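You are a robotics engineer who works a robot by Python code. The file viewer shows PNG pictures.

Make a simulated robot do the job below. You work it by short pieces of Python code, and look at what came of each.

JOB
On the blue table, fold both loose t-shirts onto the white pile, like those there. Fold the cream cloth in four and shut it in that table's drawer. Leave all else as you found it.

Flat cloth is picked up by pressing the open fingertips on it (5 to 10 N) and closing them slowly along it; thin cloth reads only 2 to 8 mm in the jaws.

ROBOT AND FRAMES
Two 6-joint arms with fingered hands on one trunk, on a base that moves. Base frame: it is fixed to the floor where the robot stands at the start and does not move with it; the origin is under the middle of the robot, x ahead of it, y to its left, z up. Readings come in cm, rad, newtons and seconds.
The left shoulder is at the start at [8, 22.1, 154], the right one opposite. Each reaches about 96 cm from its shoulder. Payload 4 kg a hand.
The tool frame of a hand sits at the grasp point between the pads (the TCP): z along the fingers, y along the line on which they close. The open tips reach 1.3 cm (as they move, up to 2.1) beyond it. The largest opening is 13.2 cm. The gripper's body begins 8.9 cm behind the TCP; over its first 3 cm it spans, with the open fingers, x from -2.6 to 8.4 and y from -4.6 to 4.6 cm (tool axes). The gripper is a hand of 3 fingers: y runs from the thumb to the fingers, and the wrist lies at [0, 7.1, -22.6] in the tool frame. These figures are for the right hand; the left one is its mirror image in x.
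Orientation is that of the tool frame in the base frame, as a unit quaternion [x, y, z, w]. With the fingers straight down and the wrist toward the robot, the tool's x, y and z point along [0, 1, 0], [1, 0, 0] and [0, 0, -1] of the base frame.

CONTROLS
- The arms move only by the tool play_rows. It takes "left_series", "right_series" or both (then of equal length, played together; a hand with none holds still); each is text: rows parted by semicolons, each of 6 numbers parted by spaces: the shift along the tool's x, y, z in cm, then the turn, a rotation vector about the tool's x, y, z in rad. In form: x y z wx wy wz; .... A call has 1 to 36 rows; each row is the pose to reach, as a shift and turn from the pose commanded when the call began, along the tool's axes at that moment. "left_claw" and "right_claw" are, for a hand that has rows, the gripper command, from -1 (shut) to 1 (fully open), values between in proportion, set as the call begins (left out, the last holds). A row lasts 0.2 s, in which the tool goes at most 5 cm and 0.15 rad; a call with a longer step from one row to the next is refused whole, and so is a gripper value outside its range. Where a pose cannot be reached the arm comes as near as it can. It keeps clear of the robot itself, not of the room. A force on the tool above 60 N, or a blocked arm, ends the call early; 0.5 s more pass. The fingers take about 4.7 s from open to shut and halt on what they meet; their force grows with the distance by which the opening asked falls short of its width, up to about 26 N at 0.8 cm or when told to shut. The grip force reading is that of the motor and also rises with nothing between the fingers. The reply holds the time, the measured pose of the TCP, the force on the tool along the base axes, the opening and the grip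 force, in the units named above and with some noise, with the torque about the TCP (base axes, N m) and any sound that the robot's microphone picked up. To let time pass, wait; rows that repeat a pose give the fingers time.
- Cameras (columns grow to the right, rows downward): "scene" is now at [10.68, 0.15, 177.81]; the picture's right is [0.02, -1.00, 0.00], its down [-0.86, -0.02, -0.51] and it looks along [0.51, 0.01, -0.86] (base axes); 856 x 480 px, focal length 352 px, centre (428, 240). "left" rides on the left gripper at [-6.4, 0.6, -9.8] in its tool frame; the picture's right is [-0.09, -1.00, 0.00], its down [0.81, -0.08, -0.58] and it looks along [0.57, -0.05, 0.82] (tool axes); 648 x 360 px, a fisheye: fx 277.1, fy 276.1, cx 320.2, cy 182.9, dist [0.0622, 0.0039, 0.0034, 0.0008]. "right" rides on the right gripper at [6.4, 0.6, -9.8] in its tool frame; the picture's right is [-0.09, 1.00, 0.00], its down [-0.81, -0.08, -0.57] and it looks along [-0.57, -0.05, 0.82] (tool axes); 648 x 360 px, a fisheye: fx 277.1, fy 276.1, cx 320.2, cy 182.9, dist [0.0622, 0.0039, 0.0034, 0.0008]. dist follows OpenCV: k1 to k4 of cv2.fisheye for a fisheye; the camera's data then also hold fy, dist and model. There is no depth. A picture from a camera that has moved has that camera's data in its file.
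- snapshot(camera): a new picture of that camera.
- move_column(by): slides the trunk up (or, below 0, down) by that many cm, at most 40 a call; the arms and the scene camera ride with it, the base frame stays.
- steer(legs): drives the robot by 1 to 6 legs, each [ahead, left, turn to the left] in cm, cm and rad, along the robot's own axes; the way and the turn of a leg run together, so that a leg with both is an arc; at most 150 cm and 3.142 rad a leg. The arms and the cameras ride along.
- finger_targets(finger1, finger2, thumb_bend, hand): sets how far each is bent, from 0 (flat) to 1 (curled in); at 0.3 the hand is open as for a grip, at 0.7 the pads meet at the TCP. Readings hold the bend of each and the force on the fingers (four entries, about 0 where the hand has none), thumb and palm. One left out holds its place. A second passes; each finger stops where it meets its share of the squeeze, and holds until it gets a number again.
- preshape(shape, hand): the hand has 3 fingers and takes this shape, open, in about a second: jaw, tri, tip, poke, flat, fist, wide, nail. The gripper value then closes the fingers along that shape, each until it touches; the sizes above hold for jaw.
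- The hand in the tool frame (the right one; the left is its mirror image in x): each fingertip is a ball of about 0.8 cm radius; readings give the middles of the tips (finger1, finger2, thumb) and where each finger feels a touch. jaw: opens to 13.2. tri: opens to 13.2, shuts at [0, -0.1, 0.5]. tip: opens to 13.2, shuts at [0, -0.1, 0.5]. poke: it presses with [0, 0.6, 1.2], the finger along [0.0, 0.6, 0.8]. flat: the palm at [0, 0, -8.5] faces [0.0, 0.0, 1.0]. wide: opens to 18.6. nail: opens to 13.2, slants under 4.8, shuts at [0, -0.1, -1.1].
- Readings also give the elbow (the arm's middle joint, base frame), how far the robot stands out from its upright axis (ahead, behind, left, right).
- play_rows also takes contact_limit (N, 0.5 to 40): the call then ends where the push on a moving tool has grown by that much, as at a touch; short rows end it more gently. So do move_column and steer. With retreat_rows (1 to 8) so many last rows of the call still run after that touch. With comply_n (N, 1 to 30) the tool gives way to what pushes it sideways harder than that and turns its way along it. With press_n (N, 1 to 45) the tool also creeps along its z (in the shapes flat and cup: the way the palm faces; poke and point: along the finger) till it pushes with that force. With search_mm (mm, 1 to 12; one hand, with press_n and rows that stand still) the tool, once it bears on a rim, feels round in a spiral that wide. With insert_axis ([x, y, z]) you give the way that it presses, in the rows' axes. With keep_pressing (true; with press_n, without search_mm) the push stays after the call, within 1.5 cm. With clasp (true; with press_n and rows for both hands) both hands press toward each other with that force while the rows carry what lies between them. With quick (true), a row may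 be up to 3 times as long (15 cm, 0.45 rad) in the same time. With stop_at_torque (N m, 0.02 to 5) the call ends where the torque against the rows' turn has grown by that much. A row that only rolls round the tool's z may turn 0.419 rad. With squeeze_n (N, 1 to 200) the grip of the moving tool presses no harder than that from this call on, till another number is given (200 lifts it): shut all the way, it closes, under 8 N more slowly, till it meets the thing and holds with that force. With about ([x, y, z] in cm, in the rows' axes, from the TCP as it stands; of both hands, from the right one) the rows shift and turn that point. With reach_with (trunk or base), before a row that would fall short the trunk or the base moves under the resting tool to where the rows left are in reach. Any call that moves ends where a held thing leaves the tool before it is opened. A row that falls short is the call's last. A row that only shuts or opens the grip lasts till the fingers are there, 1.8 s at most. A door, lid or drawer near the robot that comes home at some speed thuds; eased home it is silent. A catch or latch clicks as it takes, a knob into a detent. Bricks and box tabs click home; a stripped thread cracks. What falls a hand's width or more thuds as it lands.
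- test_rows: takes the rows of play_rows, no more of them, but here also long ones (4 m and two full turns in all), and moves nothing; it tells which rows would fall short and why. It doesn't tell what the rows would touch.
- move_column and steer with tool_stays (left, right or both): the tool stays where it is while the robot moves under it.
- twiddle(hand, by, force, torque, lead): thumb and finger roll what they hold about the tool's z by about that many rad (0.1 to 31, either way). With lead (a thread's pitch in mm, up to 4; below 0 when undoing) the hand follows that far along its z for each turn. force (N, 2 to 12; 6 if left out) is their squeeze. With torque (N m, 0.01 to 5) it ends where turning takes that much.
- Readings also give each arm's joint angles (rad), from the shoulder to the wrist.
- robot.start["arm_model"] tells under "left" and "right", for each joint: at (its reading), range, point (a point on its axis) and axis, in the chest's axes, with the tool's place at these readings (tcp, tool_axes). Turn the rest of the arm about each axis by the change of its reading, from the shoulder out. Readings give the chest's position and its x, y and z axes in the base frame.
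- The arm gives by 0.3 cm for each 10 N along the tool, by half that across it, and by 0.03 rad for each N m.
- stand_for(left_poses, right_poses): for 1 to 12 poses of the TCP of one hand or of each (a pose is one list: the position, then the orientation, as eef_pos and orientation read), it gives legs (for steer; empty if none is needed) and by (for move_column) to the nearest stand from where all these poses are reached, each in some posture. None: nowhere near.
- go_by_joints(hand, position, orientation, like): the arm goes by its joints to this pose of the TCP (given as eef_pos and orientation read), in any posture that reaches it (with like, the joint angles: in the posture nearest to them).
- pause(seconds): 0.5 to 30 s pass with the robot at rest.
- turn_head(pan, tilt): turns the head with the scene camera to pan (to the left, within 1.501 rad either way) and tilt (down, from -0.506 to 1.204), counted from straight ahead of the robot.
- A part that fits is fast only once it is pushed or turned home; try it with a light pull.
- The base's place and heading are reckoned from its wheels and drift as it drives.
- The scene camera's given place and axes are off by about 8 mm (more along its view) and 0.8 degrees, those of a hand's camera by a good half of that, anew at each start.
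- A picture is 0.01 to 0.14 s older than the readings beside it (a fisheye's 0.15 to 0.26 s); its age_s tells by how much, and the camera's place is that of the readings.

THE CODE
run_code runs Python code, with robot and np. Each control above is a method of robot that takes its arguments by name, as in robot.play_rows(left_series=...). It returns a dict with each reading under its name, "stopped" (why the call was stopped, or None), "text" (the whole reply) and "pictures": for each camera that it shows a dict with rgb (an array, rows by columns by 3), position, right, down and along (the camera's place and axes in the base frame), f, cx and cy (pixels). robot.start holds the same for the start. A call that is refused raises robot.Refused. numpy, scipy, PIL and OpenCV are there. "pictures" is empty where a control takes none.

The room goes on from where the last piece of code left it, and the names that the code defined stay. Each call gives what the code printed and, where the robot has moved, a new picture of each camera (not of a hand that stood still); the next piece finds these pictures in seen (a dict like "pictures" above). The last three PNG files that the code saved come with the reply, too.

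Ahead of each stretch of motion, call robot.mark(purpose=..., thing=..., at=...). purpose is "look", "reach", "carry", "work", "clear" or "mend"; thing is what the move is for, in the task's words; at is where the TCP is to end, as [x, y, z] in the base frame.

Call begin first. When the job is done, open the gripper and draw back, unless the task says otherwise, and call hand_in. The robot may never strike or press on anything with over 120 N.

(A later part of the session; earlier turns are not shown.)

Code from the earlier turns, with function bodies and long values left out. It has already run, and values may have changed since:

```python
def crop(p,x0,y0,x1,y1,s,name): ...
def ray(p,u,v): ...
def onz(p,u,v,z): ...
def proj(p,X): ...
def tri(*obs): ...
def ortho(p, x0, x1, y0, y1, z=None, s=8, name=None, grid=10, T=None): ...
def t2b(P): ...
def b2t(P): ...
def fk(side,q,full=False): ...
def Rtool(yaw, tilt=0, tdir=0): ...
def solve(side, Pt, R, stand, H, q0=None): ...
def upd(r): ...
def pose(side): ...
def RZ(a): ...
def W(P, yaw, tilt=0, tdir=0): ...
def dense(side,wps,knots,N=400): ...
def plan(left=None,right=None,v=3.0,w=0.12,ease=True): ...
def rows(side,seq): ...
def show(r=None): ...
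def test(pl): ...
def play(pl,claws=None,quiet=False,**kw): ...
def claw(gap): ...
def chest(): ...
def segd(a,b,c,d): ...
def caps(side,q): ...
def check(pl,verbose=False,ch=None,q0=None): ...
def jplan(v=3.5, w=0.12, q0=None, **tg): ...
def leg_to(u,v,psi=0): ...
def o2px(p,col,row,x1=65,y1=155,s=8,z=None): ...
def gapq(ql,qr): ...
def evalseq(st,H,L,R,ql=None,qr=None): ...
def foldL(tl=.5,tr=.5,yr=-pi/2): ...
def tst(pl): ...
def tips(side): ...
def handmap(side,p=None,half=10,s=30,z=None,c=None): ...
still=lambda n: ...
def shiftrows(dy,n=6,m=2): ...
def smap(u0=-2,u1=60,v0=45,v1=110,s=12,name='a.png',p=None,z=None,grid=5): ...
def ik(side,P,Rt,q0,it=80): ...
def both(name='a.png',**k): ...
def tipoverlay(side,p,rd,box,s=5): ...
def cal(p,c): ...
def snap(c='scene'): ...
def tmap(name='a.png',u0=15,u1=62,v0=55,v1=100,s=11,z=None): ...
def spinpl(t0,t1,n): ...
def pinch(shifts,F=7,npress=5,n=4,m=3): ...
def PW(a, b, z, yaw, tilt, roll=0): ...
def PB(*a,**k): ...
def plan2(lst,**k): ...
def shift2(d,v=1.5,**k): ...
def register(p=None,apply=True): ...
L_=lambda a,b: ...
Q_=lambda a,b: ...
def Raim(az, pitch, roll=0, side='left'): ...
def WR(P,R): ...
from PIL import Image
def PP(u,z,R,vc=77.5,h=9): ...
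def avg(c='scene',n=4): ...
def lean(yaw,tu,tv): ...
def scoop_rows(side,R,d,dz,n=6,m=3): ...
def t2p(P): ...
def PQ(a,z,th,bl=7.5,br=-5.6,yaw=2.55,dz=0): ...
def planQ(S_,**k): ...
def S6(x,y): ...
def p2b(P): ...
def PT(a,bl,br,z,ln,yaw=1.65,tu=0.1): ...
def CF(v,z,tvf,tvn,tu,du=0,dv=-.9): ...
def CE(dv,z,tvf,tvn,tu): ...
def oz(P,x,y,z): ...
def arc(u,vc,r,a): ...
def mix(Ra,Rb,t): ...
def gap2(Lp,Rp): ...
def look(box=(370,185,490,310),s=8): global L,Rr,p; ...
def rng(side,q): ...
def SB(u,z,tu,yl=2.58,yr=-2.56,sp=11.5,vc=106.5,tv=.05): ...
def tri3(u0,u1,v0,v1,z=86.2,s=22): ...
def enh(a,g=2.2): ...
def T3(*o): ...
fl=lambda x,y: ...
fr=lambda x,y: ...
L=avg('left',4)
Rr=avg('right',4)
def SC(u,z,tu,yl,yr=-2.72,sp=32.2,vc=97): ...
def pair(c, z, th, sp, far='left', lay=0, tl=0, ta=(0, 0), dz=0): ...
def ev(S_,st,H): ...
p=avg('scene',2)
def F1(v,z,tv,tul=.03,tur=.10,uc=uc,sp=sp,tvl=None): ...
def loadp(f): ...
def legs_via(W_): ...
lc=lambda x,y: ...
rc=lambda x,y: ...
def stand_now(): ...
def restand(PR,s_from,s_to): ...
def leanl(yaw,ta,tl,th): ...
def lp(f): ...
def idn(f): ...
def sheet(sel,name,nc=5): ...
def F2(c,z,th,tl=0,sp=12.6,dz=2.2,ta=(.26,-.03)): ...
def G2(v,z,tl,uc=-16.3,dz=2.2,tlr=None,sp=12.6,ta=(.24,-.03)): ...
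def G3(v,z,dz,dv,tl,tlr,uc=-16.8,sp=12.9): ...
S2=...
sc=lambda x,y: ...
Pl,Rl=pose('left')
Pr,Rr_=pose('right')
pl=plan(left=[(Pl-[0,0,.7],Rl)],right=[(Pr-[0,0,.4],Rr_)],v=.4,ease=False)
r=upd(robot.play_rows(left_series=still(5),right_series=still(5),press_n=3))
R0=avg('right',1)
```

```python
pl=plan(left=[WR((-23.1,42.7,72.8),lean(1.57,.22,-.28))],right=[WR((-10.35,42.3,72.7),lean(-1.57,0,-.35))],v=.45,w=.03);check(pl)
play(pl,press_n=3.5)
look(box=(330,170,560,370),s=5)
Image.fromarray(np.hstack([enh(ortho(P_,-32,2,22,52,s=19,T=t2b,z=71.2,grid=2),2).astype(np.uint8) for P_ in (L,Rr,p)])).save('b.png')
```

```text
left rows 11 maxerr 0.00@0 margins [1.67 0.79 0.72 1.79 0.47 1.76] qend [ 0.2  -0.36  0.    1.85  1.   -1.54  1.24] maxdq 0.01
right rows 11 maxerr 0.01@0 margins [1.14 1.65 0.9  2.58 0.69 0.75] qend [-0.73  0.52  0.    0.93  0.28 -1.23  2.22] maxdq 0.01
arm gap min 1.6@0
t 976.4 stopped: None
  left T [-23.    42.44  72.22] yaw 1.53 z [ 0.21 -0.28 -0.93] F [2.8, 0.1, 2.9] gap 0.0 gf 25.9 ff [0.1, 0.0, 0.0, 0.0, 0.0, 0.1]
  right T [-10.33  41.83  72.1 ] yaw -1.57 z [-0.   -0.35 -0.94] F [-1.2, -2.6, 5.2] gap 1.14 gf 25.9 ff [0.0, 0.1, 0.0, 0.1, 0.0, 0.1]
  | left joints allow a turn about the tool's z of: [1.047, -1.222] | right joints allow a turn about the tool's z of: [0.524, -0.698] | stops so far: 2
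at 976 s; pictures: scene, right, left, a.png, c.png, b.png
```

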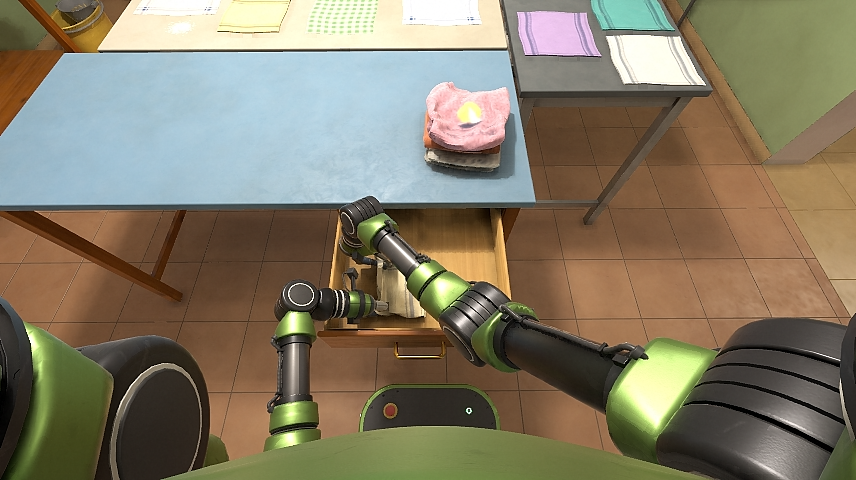

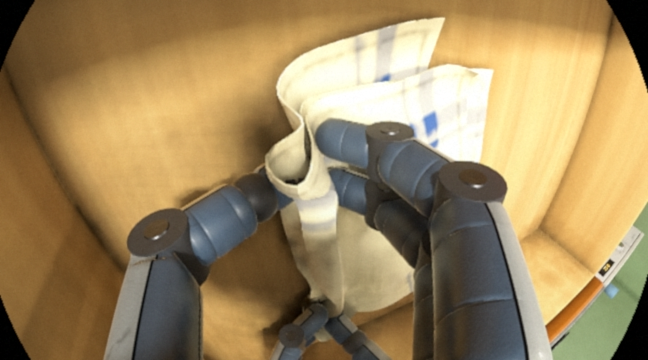

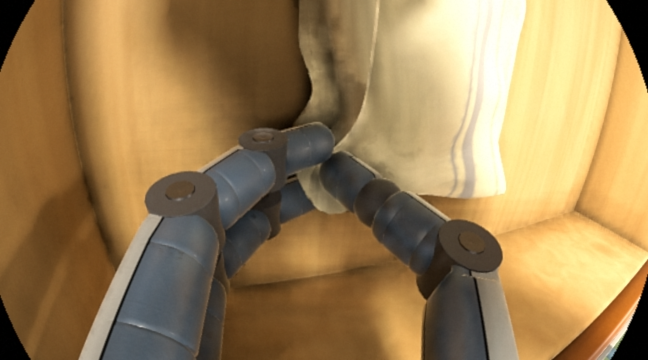

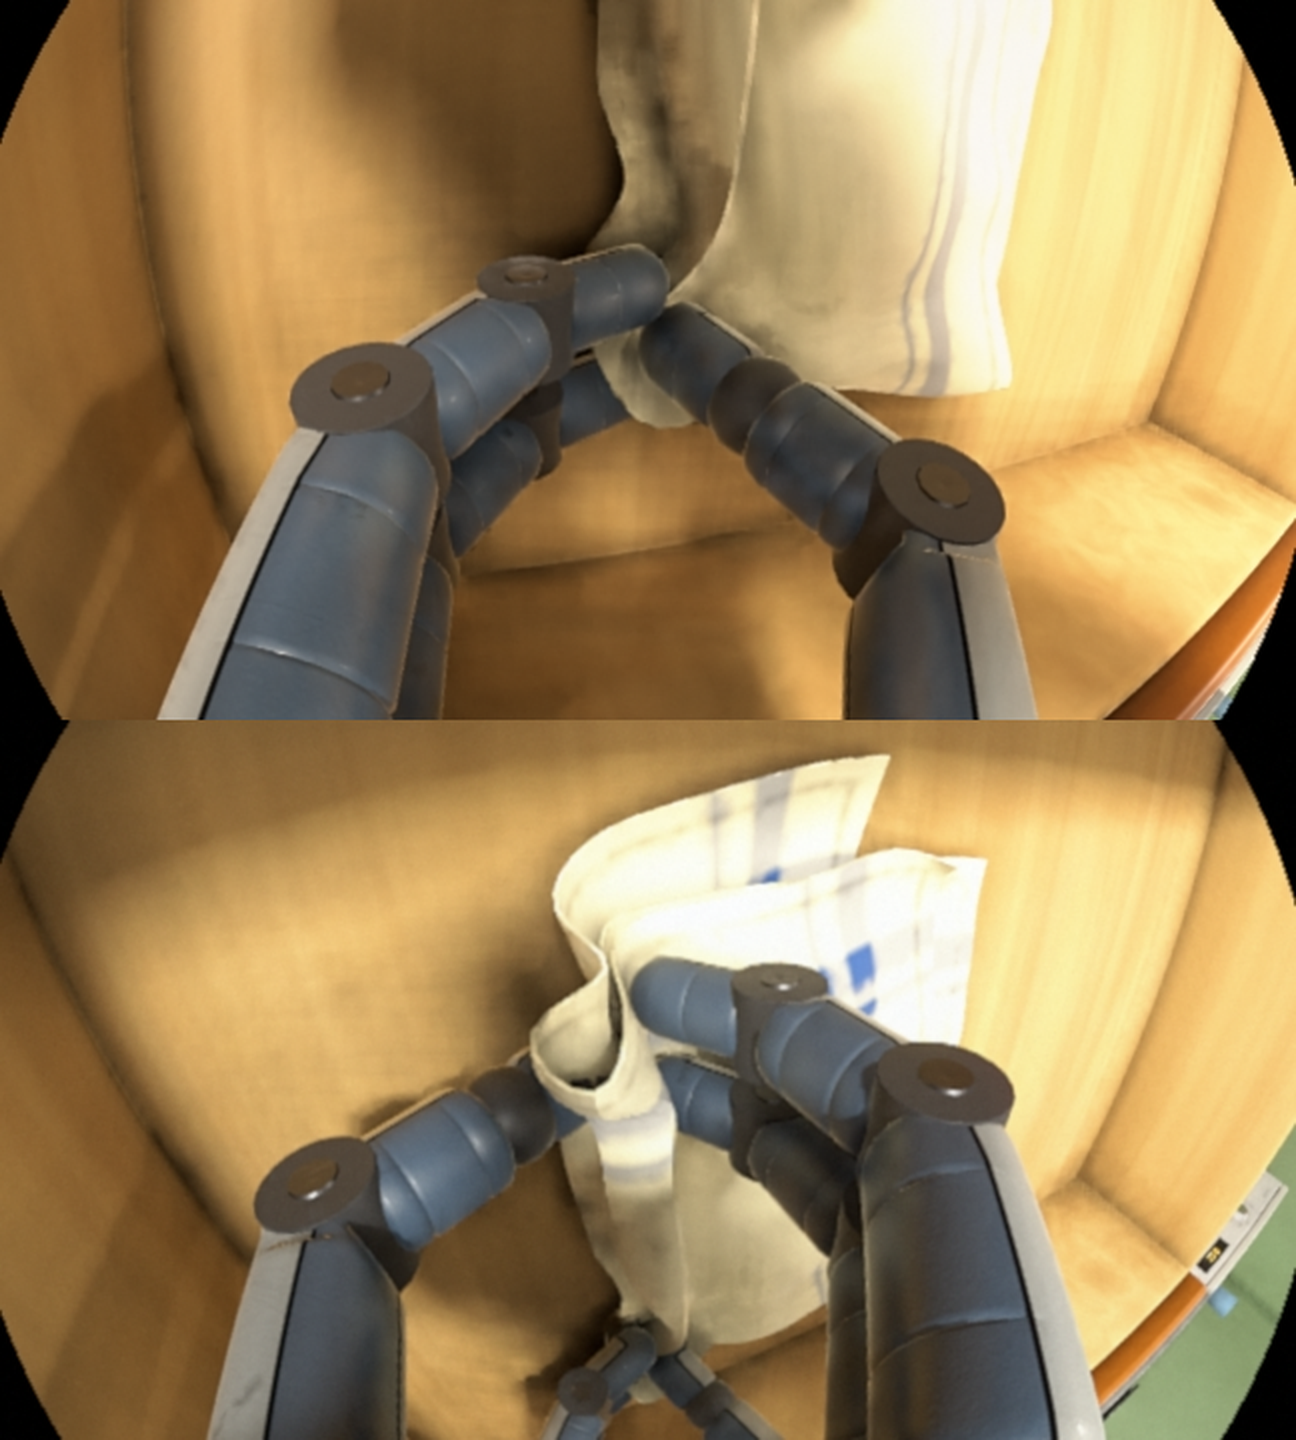

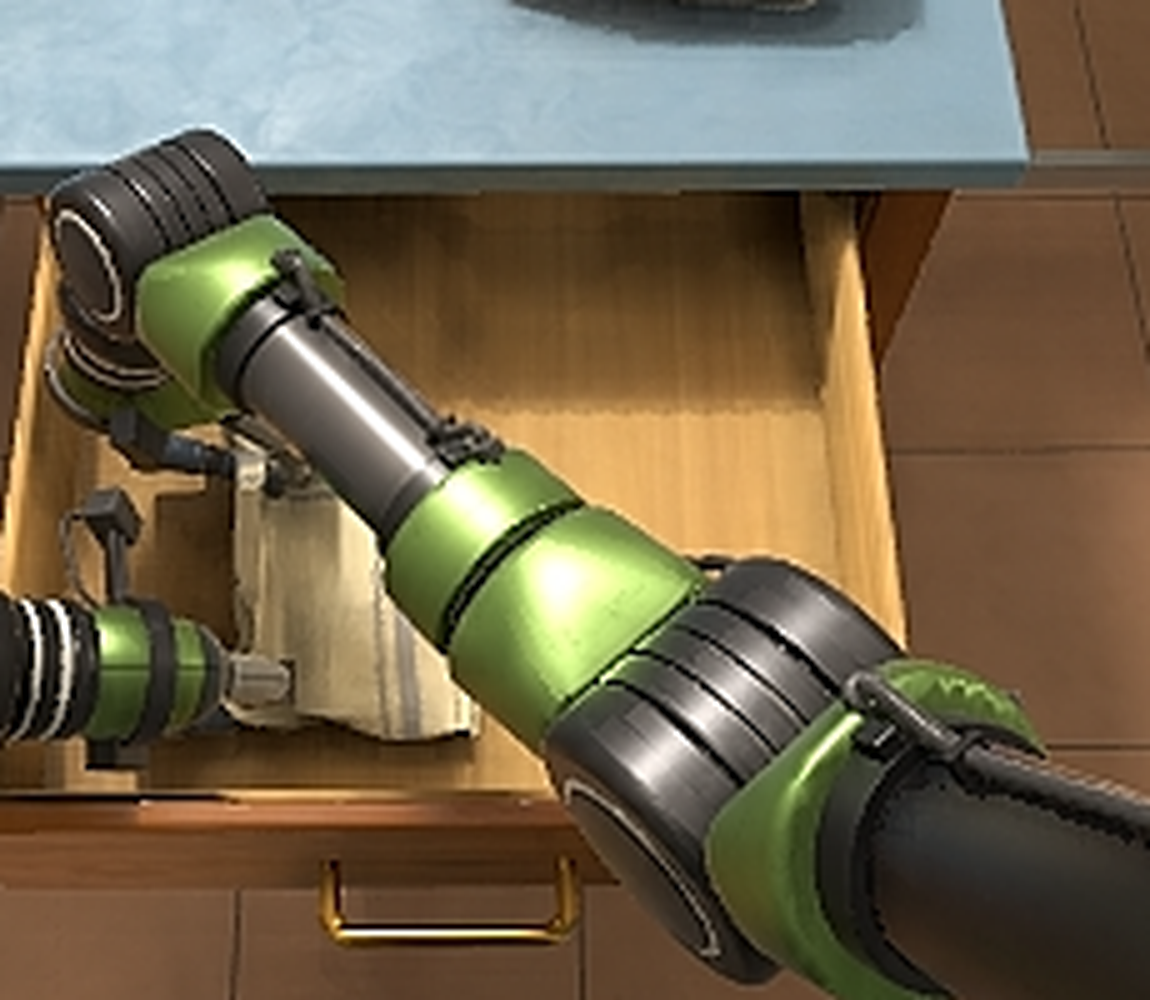

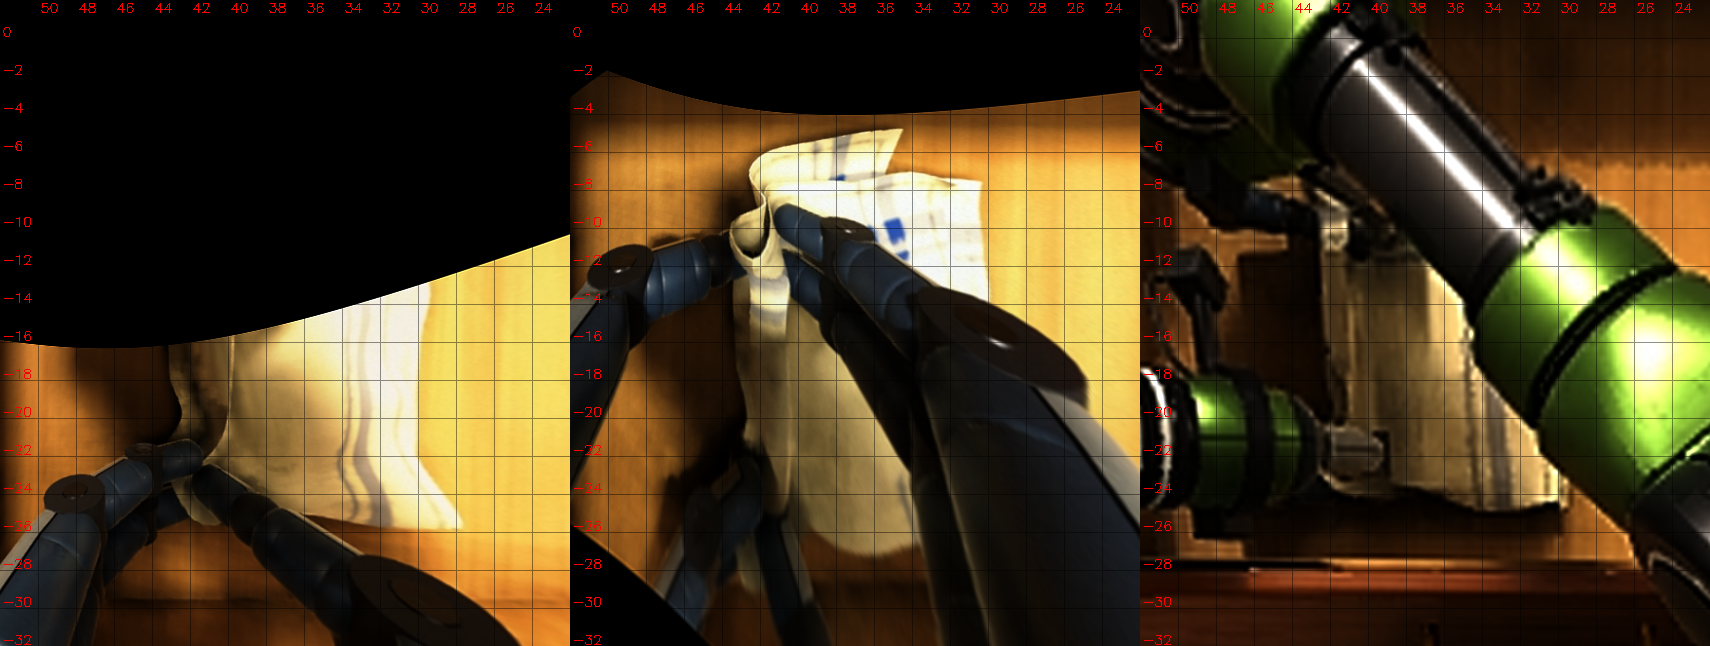

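```python
show()
import inspect
look((330,170,560,370),4)
```

```text
t 976.4 stopped: None
  left T [-23.    42.44  72.22] yaw 1.53 z [ 0.21 -0.28 -0.93] F [2.8, 0.1, 2.9] gap 0.0 gf 25.9 ff [0.1, 0.0, 0.0, 0.0, 0.0, 0.1]
  right T [-10.33  41.83  72.1 ] yaw -1.57 z [-0.   -0.35 -0.94] F [-1.2, -2.6, 5.2] gap 1.14 gf 25.9 ff [0.0, 0.1, 0.0, 0.1, 0.0, 0.1]
  | left joints allow a turn about the tool's z of: [1.047, -1.222] | right joints allow a turn about the tool's z of: [0.524, -0.698] | stops so far: 2
at 976 s; pictures: a.png, c.png
```

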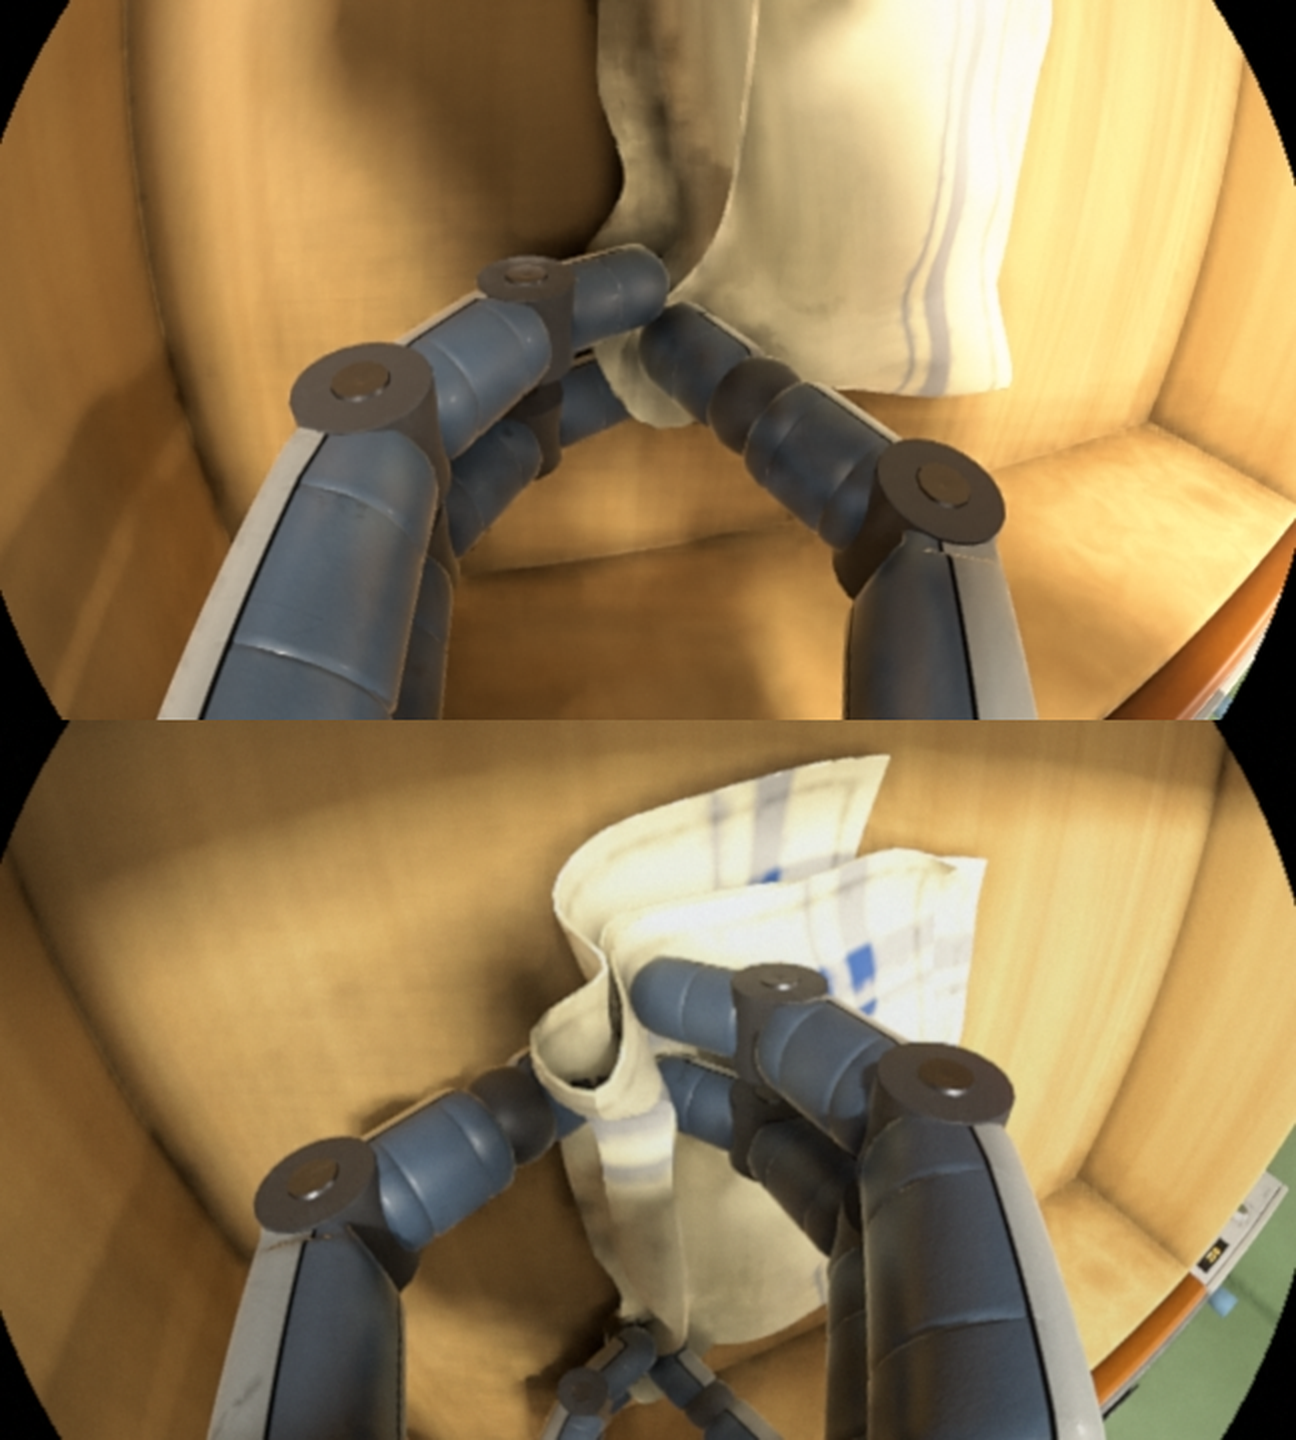

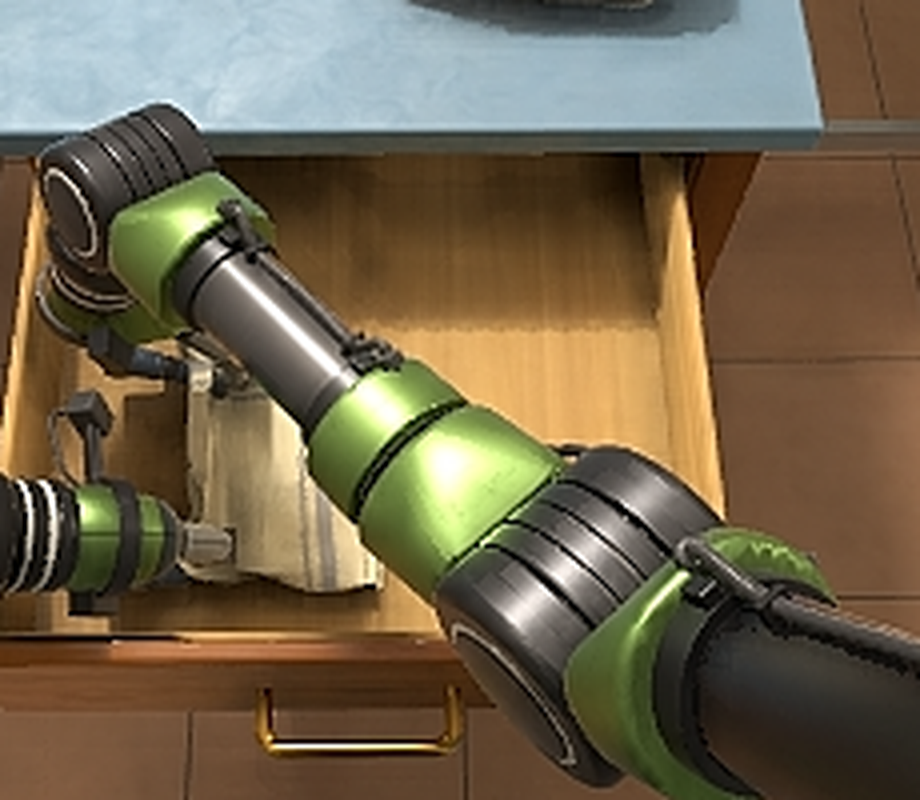

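```python
pl=plan(left=[WR((-23.0,42.6,72.9),lean(1.57,.22,-.28))],right=[WR((-10.3,42.1,72.9),lean(-1.57,0,-.35))],v=.15,ease=False)
check(pl);print(len(pl['left']))
if tst(pl):
    robot.mark(purpose='clear',thing='cream cloth',at=list(pl['right'][-1][0]))
    play(pl,claws=dict(left=claw(3.0),right=claw(3.2)))
look((330,170,560,370),4)
```

```text
left rows 6 maxerr 0.00@0 margins [1.67 0.8  0.72 1.86 0.47 1.76] qend [ 0.19 -0.36  0.    1.85  1.   -1.54  1.24] maxdq 0.00
right rows 6 maxerr 0.01@0 margins [1.14 1.65 0.88 2.58 0.77 0.78] qend [-0.72  0.51  0.    0.94  0.28 -1.24  2.22] maxdq 0.01
arm gap min 1.7@5
6
['every row is in reach']
t 978.2 stopped: None
  left T [-23.01  42.63  72.83] yaw 1.54 z [ 0.22 -0.27 -0.94] F [0.0, -0.7, 0.8] gap 2.97 gf 0.0 ff [0.0, 0.0, 0.1, 0.0, 0.1, 0.0]
  right T [-10.24  42.23  72.74] yaw -1.58 z [ 0.   -0.34 -0.94] F [0.5, -0.5, 3.3] gap 3.3 gf 0.0 ff [0.0, 0.1, 0.1, 0.0, 2.2, 0.0]
  | right_touch: [-, -, [-0.2, -2.92, 1.51]] | left joints allow a turn about the tool's z of: [1.047, -1.222] | right joints allow a turn about the tool's z of: [0.524, -0.698] | stops so far: 2
at 978 s; pictures: scene, right, left, a.png, c.png
```

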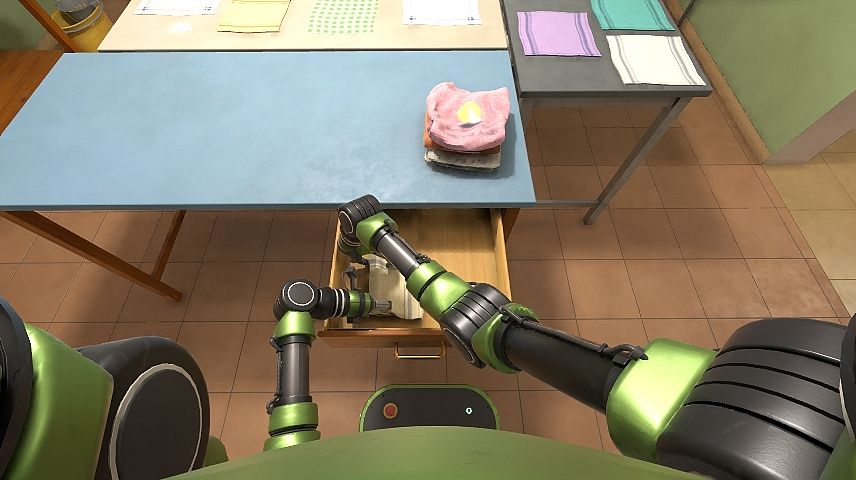

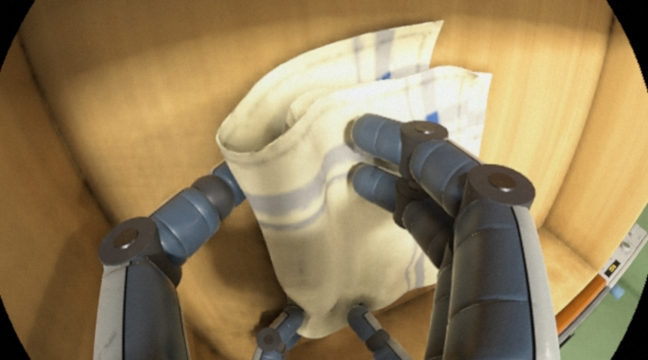

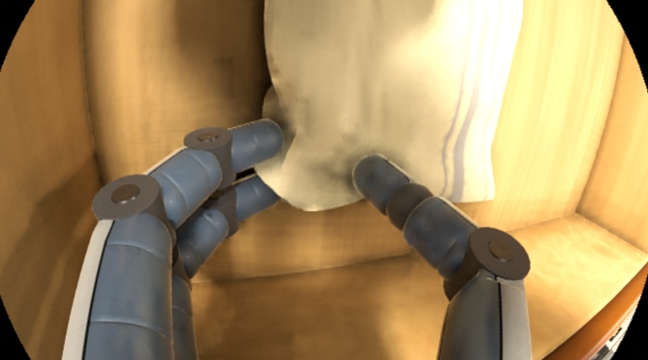

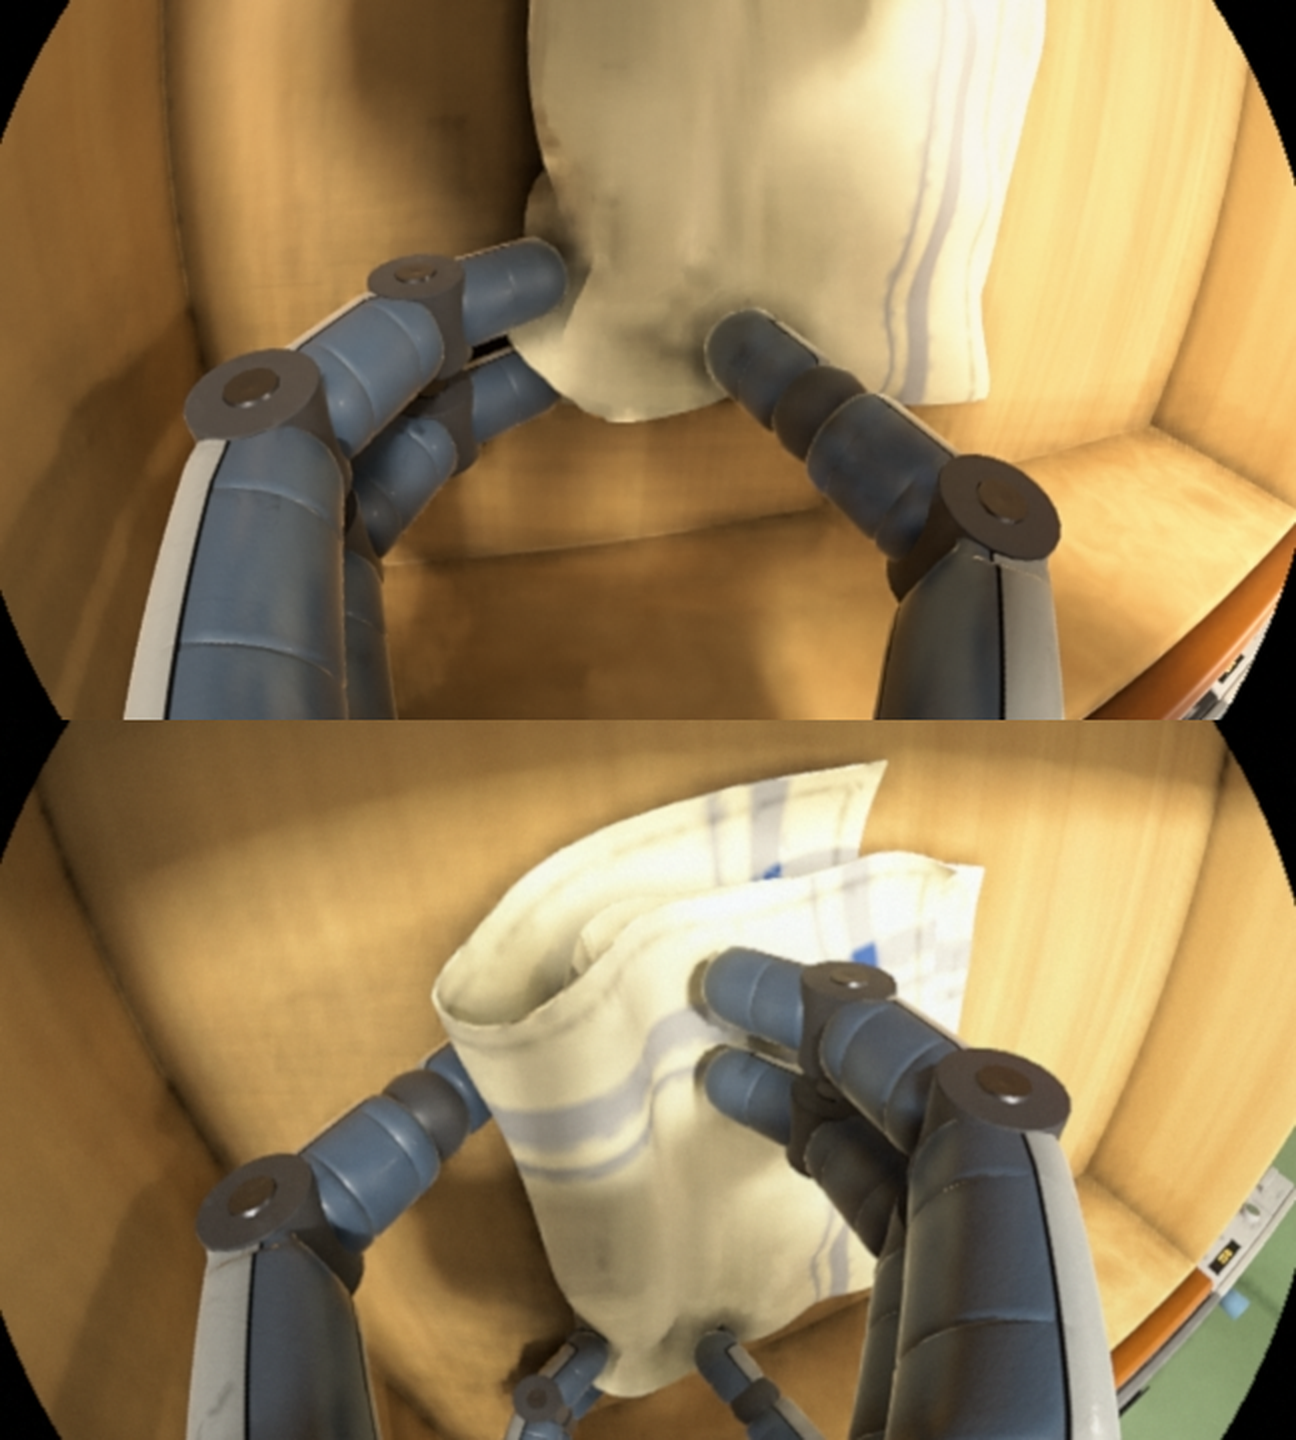

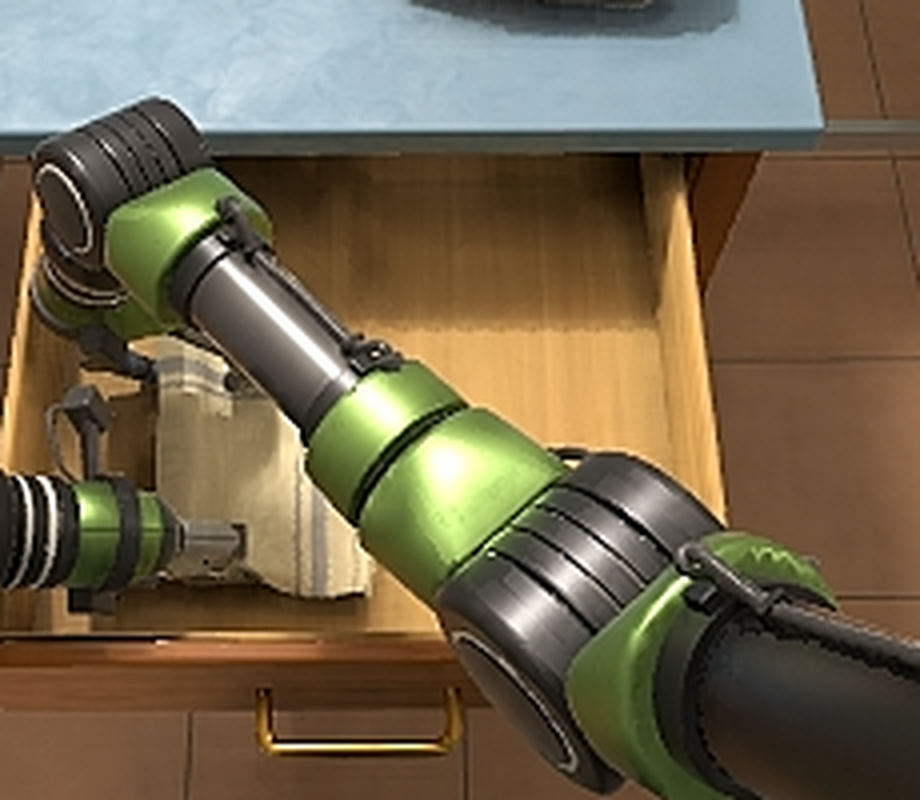

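```python
pl=plan(left=[WR((-23.3,44.4,73.7),lean(1.57,.22,-.05)),WR((-23.8,45.3,76.0),lean(1.57,.22,0.0)),WR((-24.5,46,81),lean(1.57,.22,-.05))],
        right=[WR((-10.3,44.2,73.6),lean(-1.57,0,-.08)),WR((-10.4,45.2,75.8),lean(-1.57,0,0.0)),WR((-11,45.5,81),lean(-1.57,0,-.05))],v=.8,w=.05)
check(pl);print(len(pl['left']))
tst(pl)
```

```text
left rows 18 maxerr 0.02@6 margins [1.69 0.73 0.36 1.89 0.36 1.53] qend [ 0.14 -0.42  0.    2.2   0.77 -1.65  1.47] maxdq 0.04
right rows 18 maxerr 0.02@6 margins [1.15 1.54 0.92 2.28 0.67 0.78] qend [-0.68  0.4   0.    1.34  0.51 -1.33  2.22] maxdq 0.04
arm gap min 1.7@0
18
['every row is in reach']
at 978 s; pictures: scene
```

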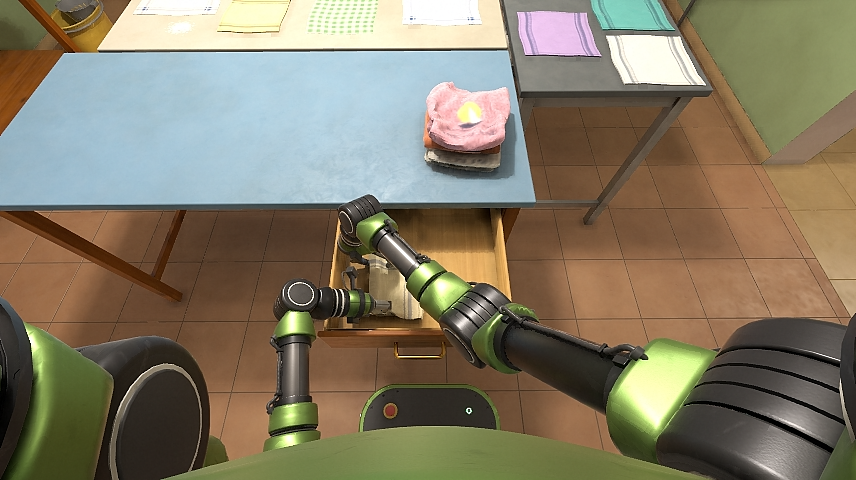

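```python
robot.mark(purpose='clear',thing='cream cloth',at=list(pl['right'][-1][0]))
play(pl)
look((330,170,560,370),4)
```

```text
t 982.3 stopped: None
  left T [-24.48  46.01  80.98] yaw 1.57 z [ 0.22 -0.05 -0.98] F [0.0, -0.4, 0.4] gap 2.99 gf 0.0 ff [0.0, 0.0, 0.1, 0.1, 0.0, 0.1]
  right T [-11.03  45.47  80.97] yaw -1.57 z [ 0.   -0.04 -1.  ] F [-0.5, -0.1, -0.4] gap 3.21 gf 0.1 ff [0.0, 0.0, 0.0, 0.0, 0.1, 0.1]
  | left joints allow a turn about the tool's z of: [0.524, -1.222] | right joints allow a turn about the tool's z of: [0.698, -1.396] | stops so far: 2
at 982 s; pictures: scene, right, left, a.png, c.png
```

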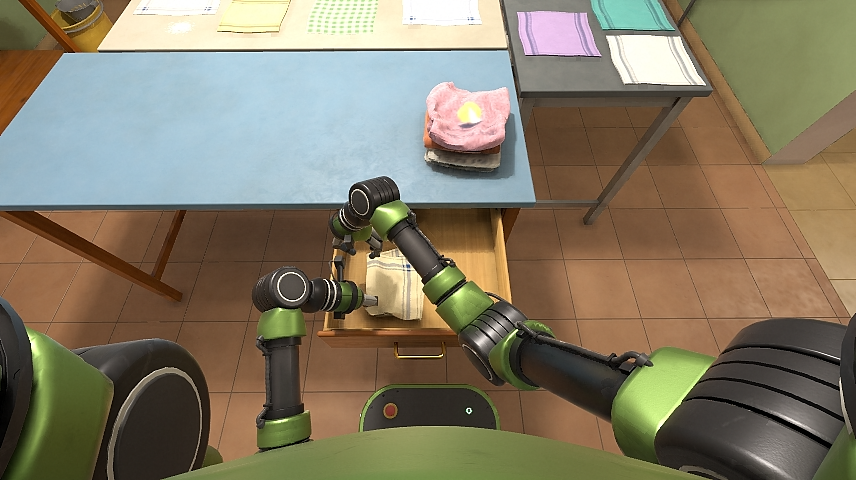

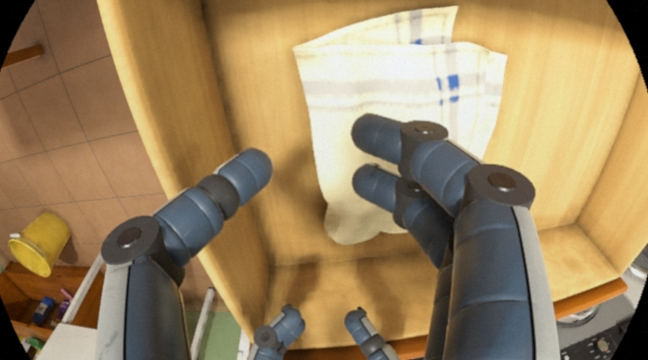

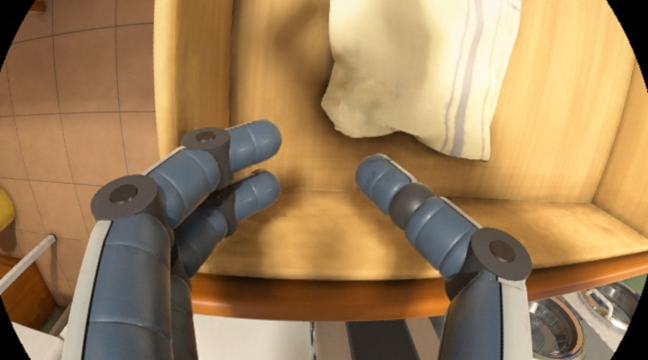

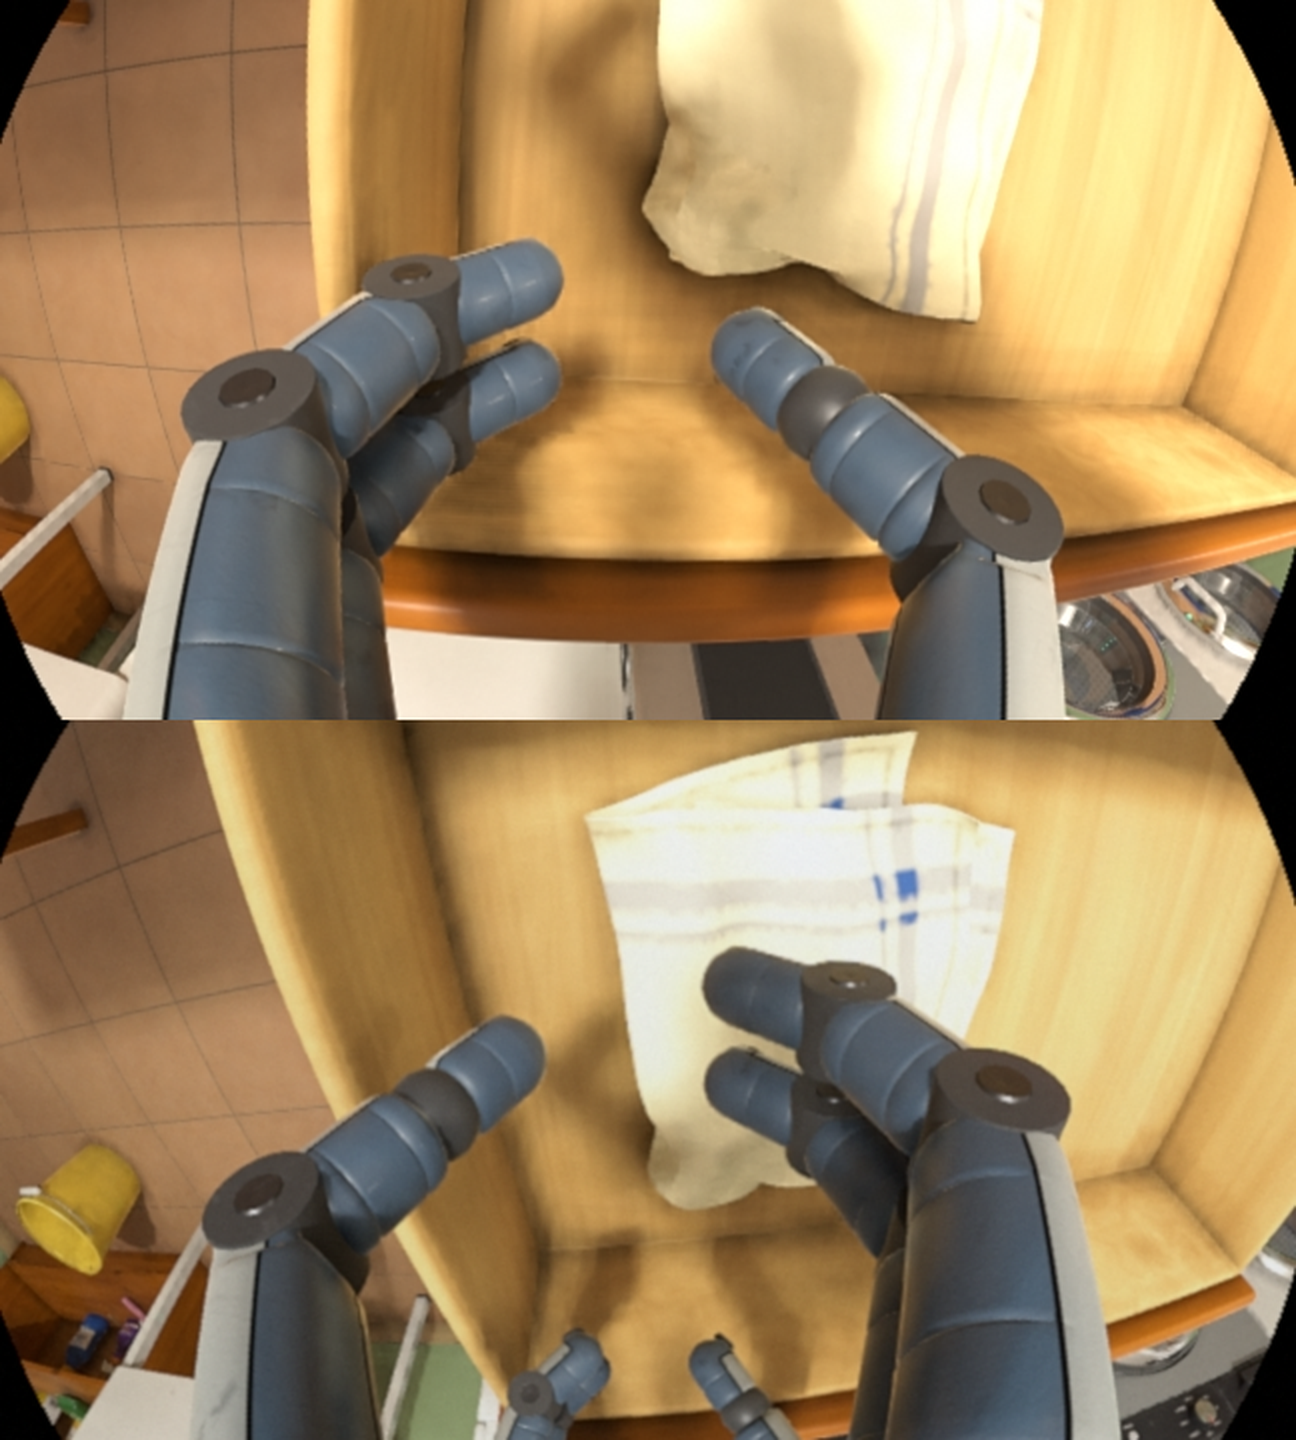

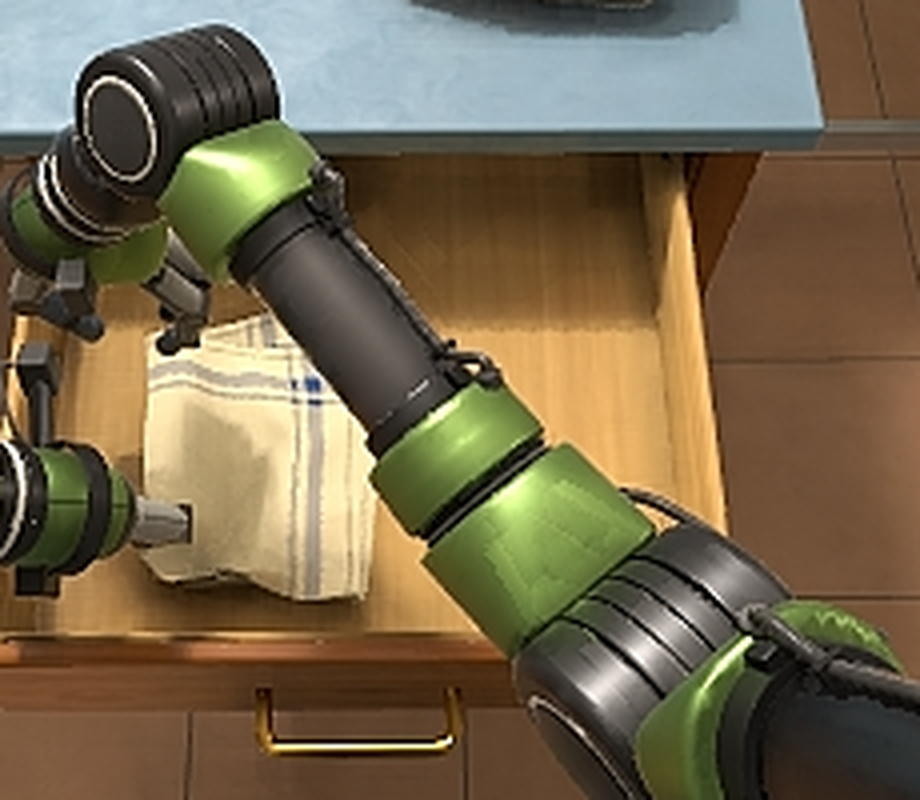

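```python
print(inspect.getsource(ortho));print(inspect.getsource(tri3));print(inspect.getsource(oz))
o1=ortho(Rr,-31,1,24,52,24,T=t2b,z=71.2,grid=2);o2=ortho(L,-31,1,24,52,24,T=t2b,z=71.2,grid=2);o3=ortho(p,-31,1,24,52,24,T=t2b,z=71.2,grid=2)
print(type(o1))
W=Image.new('RGB',(o1.size[0]*3,o1.size[1]))
for i,o in enumerate([o1,o2,o3]): W.paste(o,(i*o1.size[0],0))
W.save('b.png')
```

```text
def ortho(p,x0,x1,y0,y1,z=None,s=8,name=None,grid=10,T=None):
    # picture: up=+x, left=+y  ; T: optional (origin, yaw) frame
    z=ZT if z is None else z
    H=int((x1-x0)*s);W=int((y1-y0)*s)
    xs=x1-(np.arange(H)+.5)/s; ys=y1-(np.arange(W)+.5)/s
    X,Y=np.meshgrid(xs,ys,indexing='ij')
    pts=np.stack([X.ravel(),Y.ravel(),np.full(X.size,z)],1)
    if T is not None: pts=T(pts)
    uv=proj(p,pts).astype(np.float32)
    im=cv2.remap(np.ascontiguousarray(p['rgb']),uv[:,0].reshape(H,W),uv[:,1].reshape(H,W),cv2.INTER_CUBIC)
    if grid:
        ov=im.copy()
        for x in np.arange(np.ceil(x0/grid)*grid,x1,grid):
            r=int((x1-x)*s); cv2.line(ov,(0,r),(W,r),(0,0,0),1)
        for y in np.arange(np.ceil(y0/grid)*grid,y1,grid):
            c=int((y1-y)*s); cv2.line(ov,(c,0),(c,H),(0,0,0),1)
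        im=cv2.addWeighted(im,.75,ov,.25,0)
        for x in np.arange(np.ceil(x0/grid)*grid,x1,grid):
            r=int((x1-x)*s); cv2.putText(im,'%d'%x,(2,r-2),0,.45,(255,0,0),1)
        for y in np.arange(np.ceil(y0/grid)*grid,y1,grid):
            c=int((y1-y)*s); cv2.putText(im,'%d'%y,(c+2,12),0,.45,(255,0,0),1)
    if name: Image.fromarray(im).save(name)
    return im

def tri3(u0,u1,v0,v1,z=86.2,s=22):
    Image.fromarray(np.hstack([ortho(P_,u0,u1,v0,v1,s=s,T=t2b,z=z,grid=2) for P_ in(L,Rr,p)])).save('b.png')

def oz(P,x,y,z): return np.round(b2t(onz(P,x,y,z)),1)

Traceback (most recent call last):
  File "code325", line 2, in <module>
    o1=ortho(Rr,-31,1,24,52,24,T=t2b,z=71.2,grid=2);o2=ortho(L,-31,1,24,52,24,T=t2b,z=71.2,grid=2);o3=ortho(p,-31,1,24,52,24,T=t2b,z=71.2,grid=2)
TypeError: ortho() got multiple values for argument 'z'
at 982 s; pictures: none, as the robot has not moved
```

```python
tri3(-31,1,24,52,z=71.2,s=22)
crop(Rr,270,0,540,260,5,'d.png')
Image.fromarray(enh(np.array(Image.open('d.png')))).save('d.png') if False else None
```

```text
at 982 s; pictures: b.png, d.png
```

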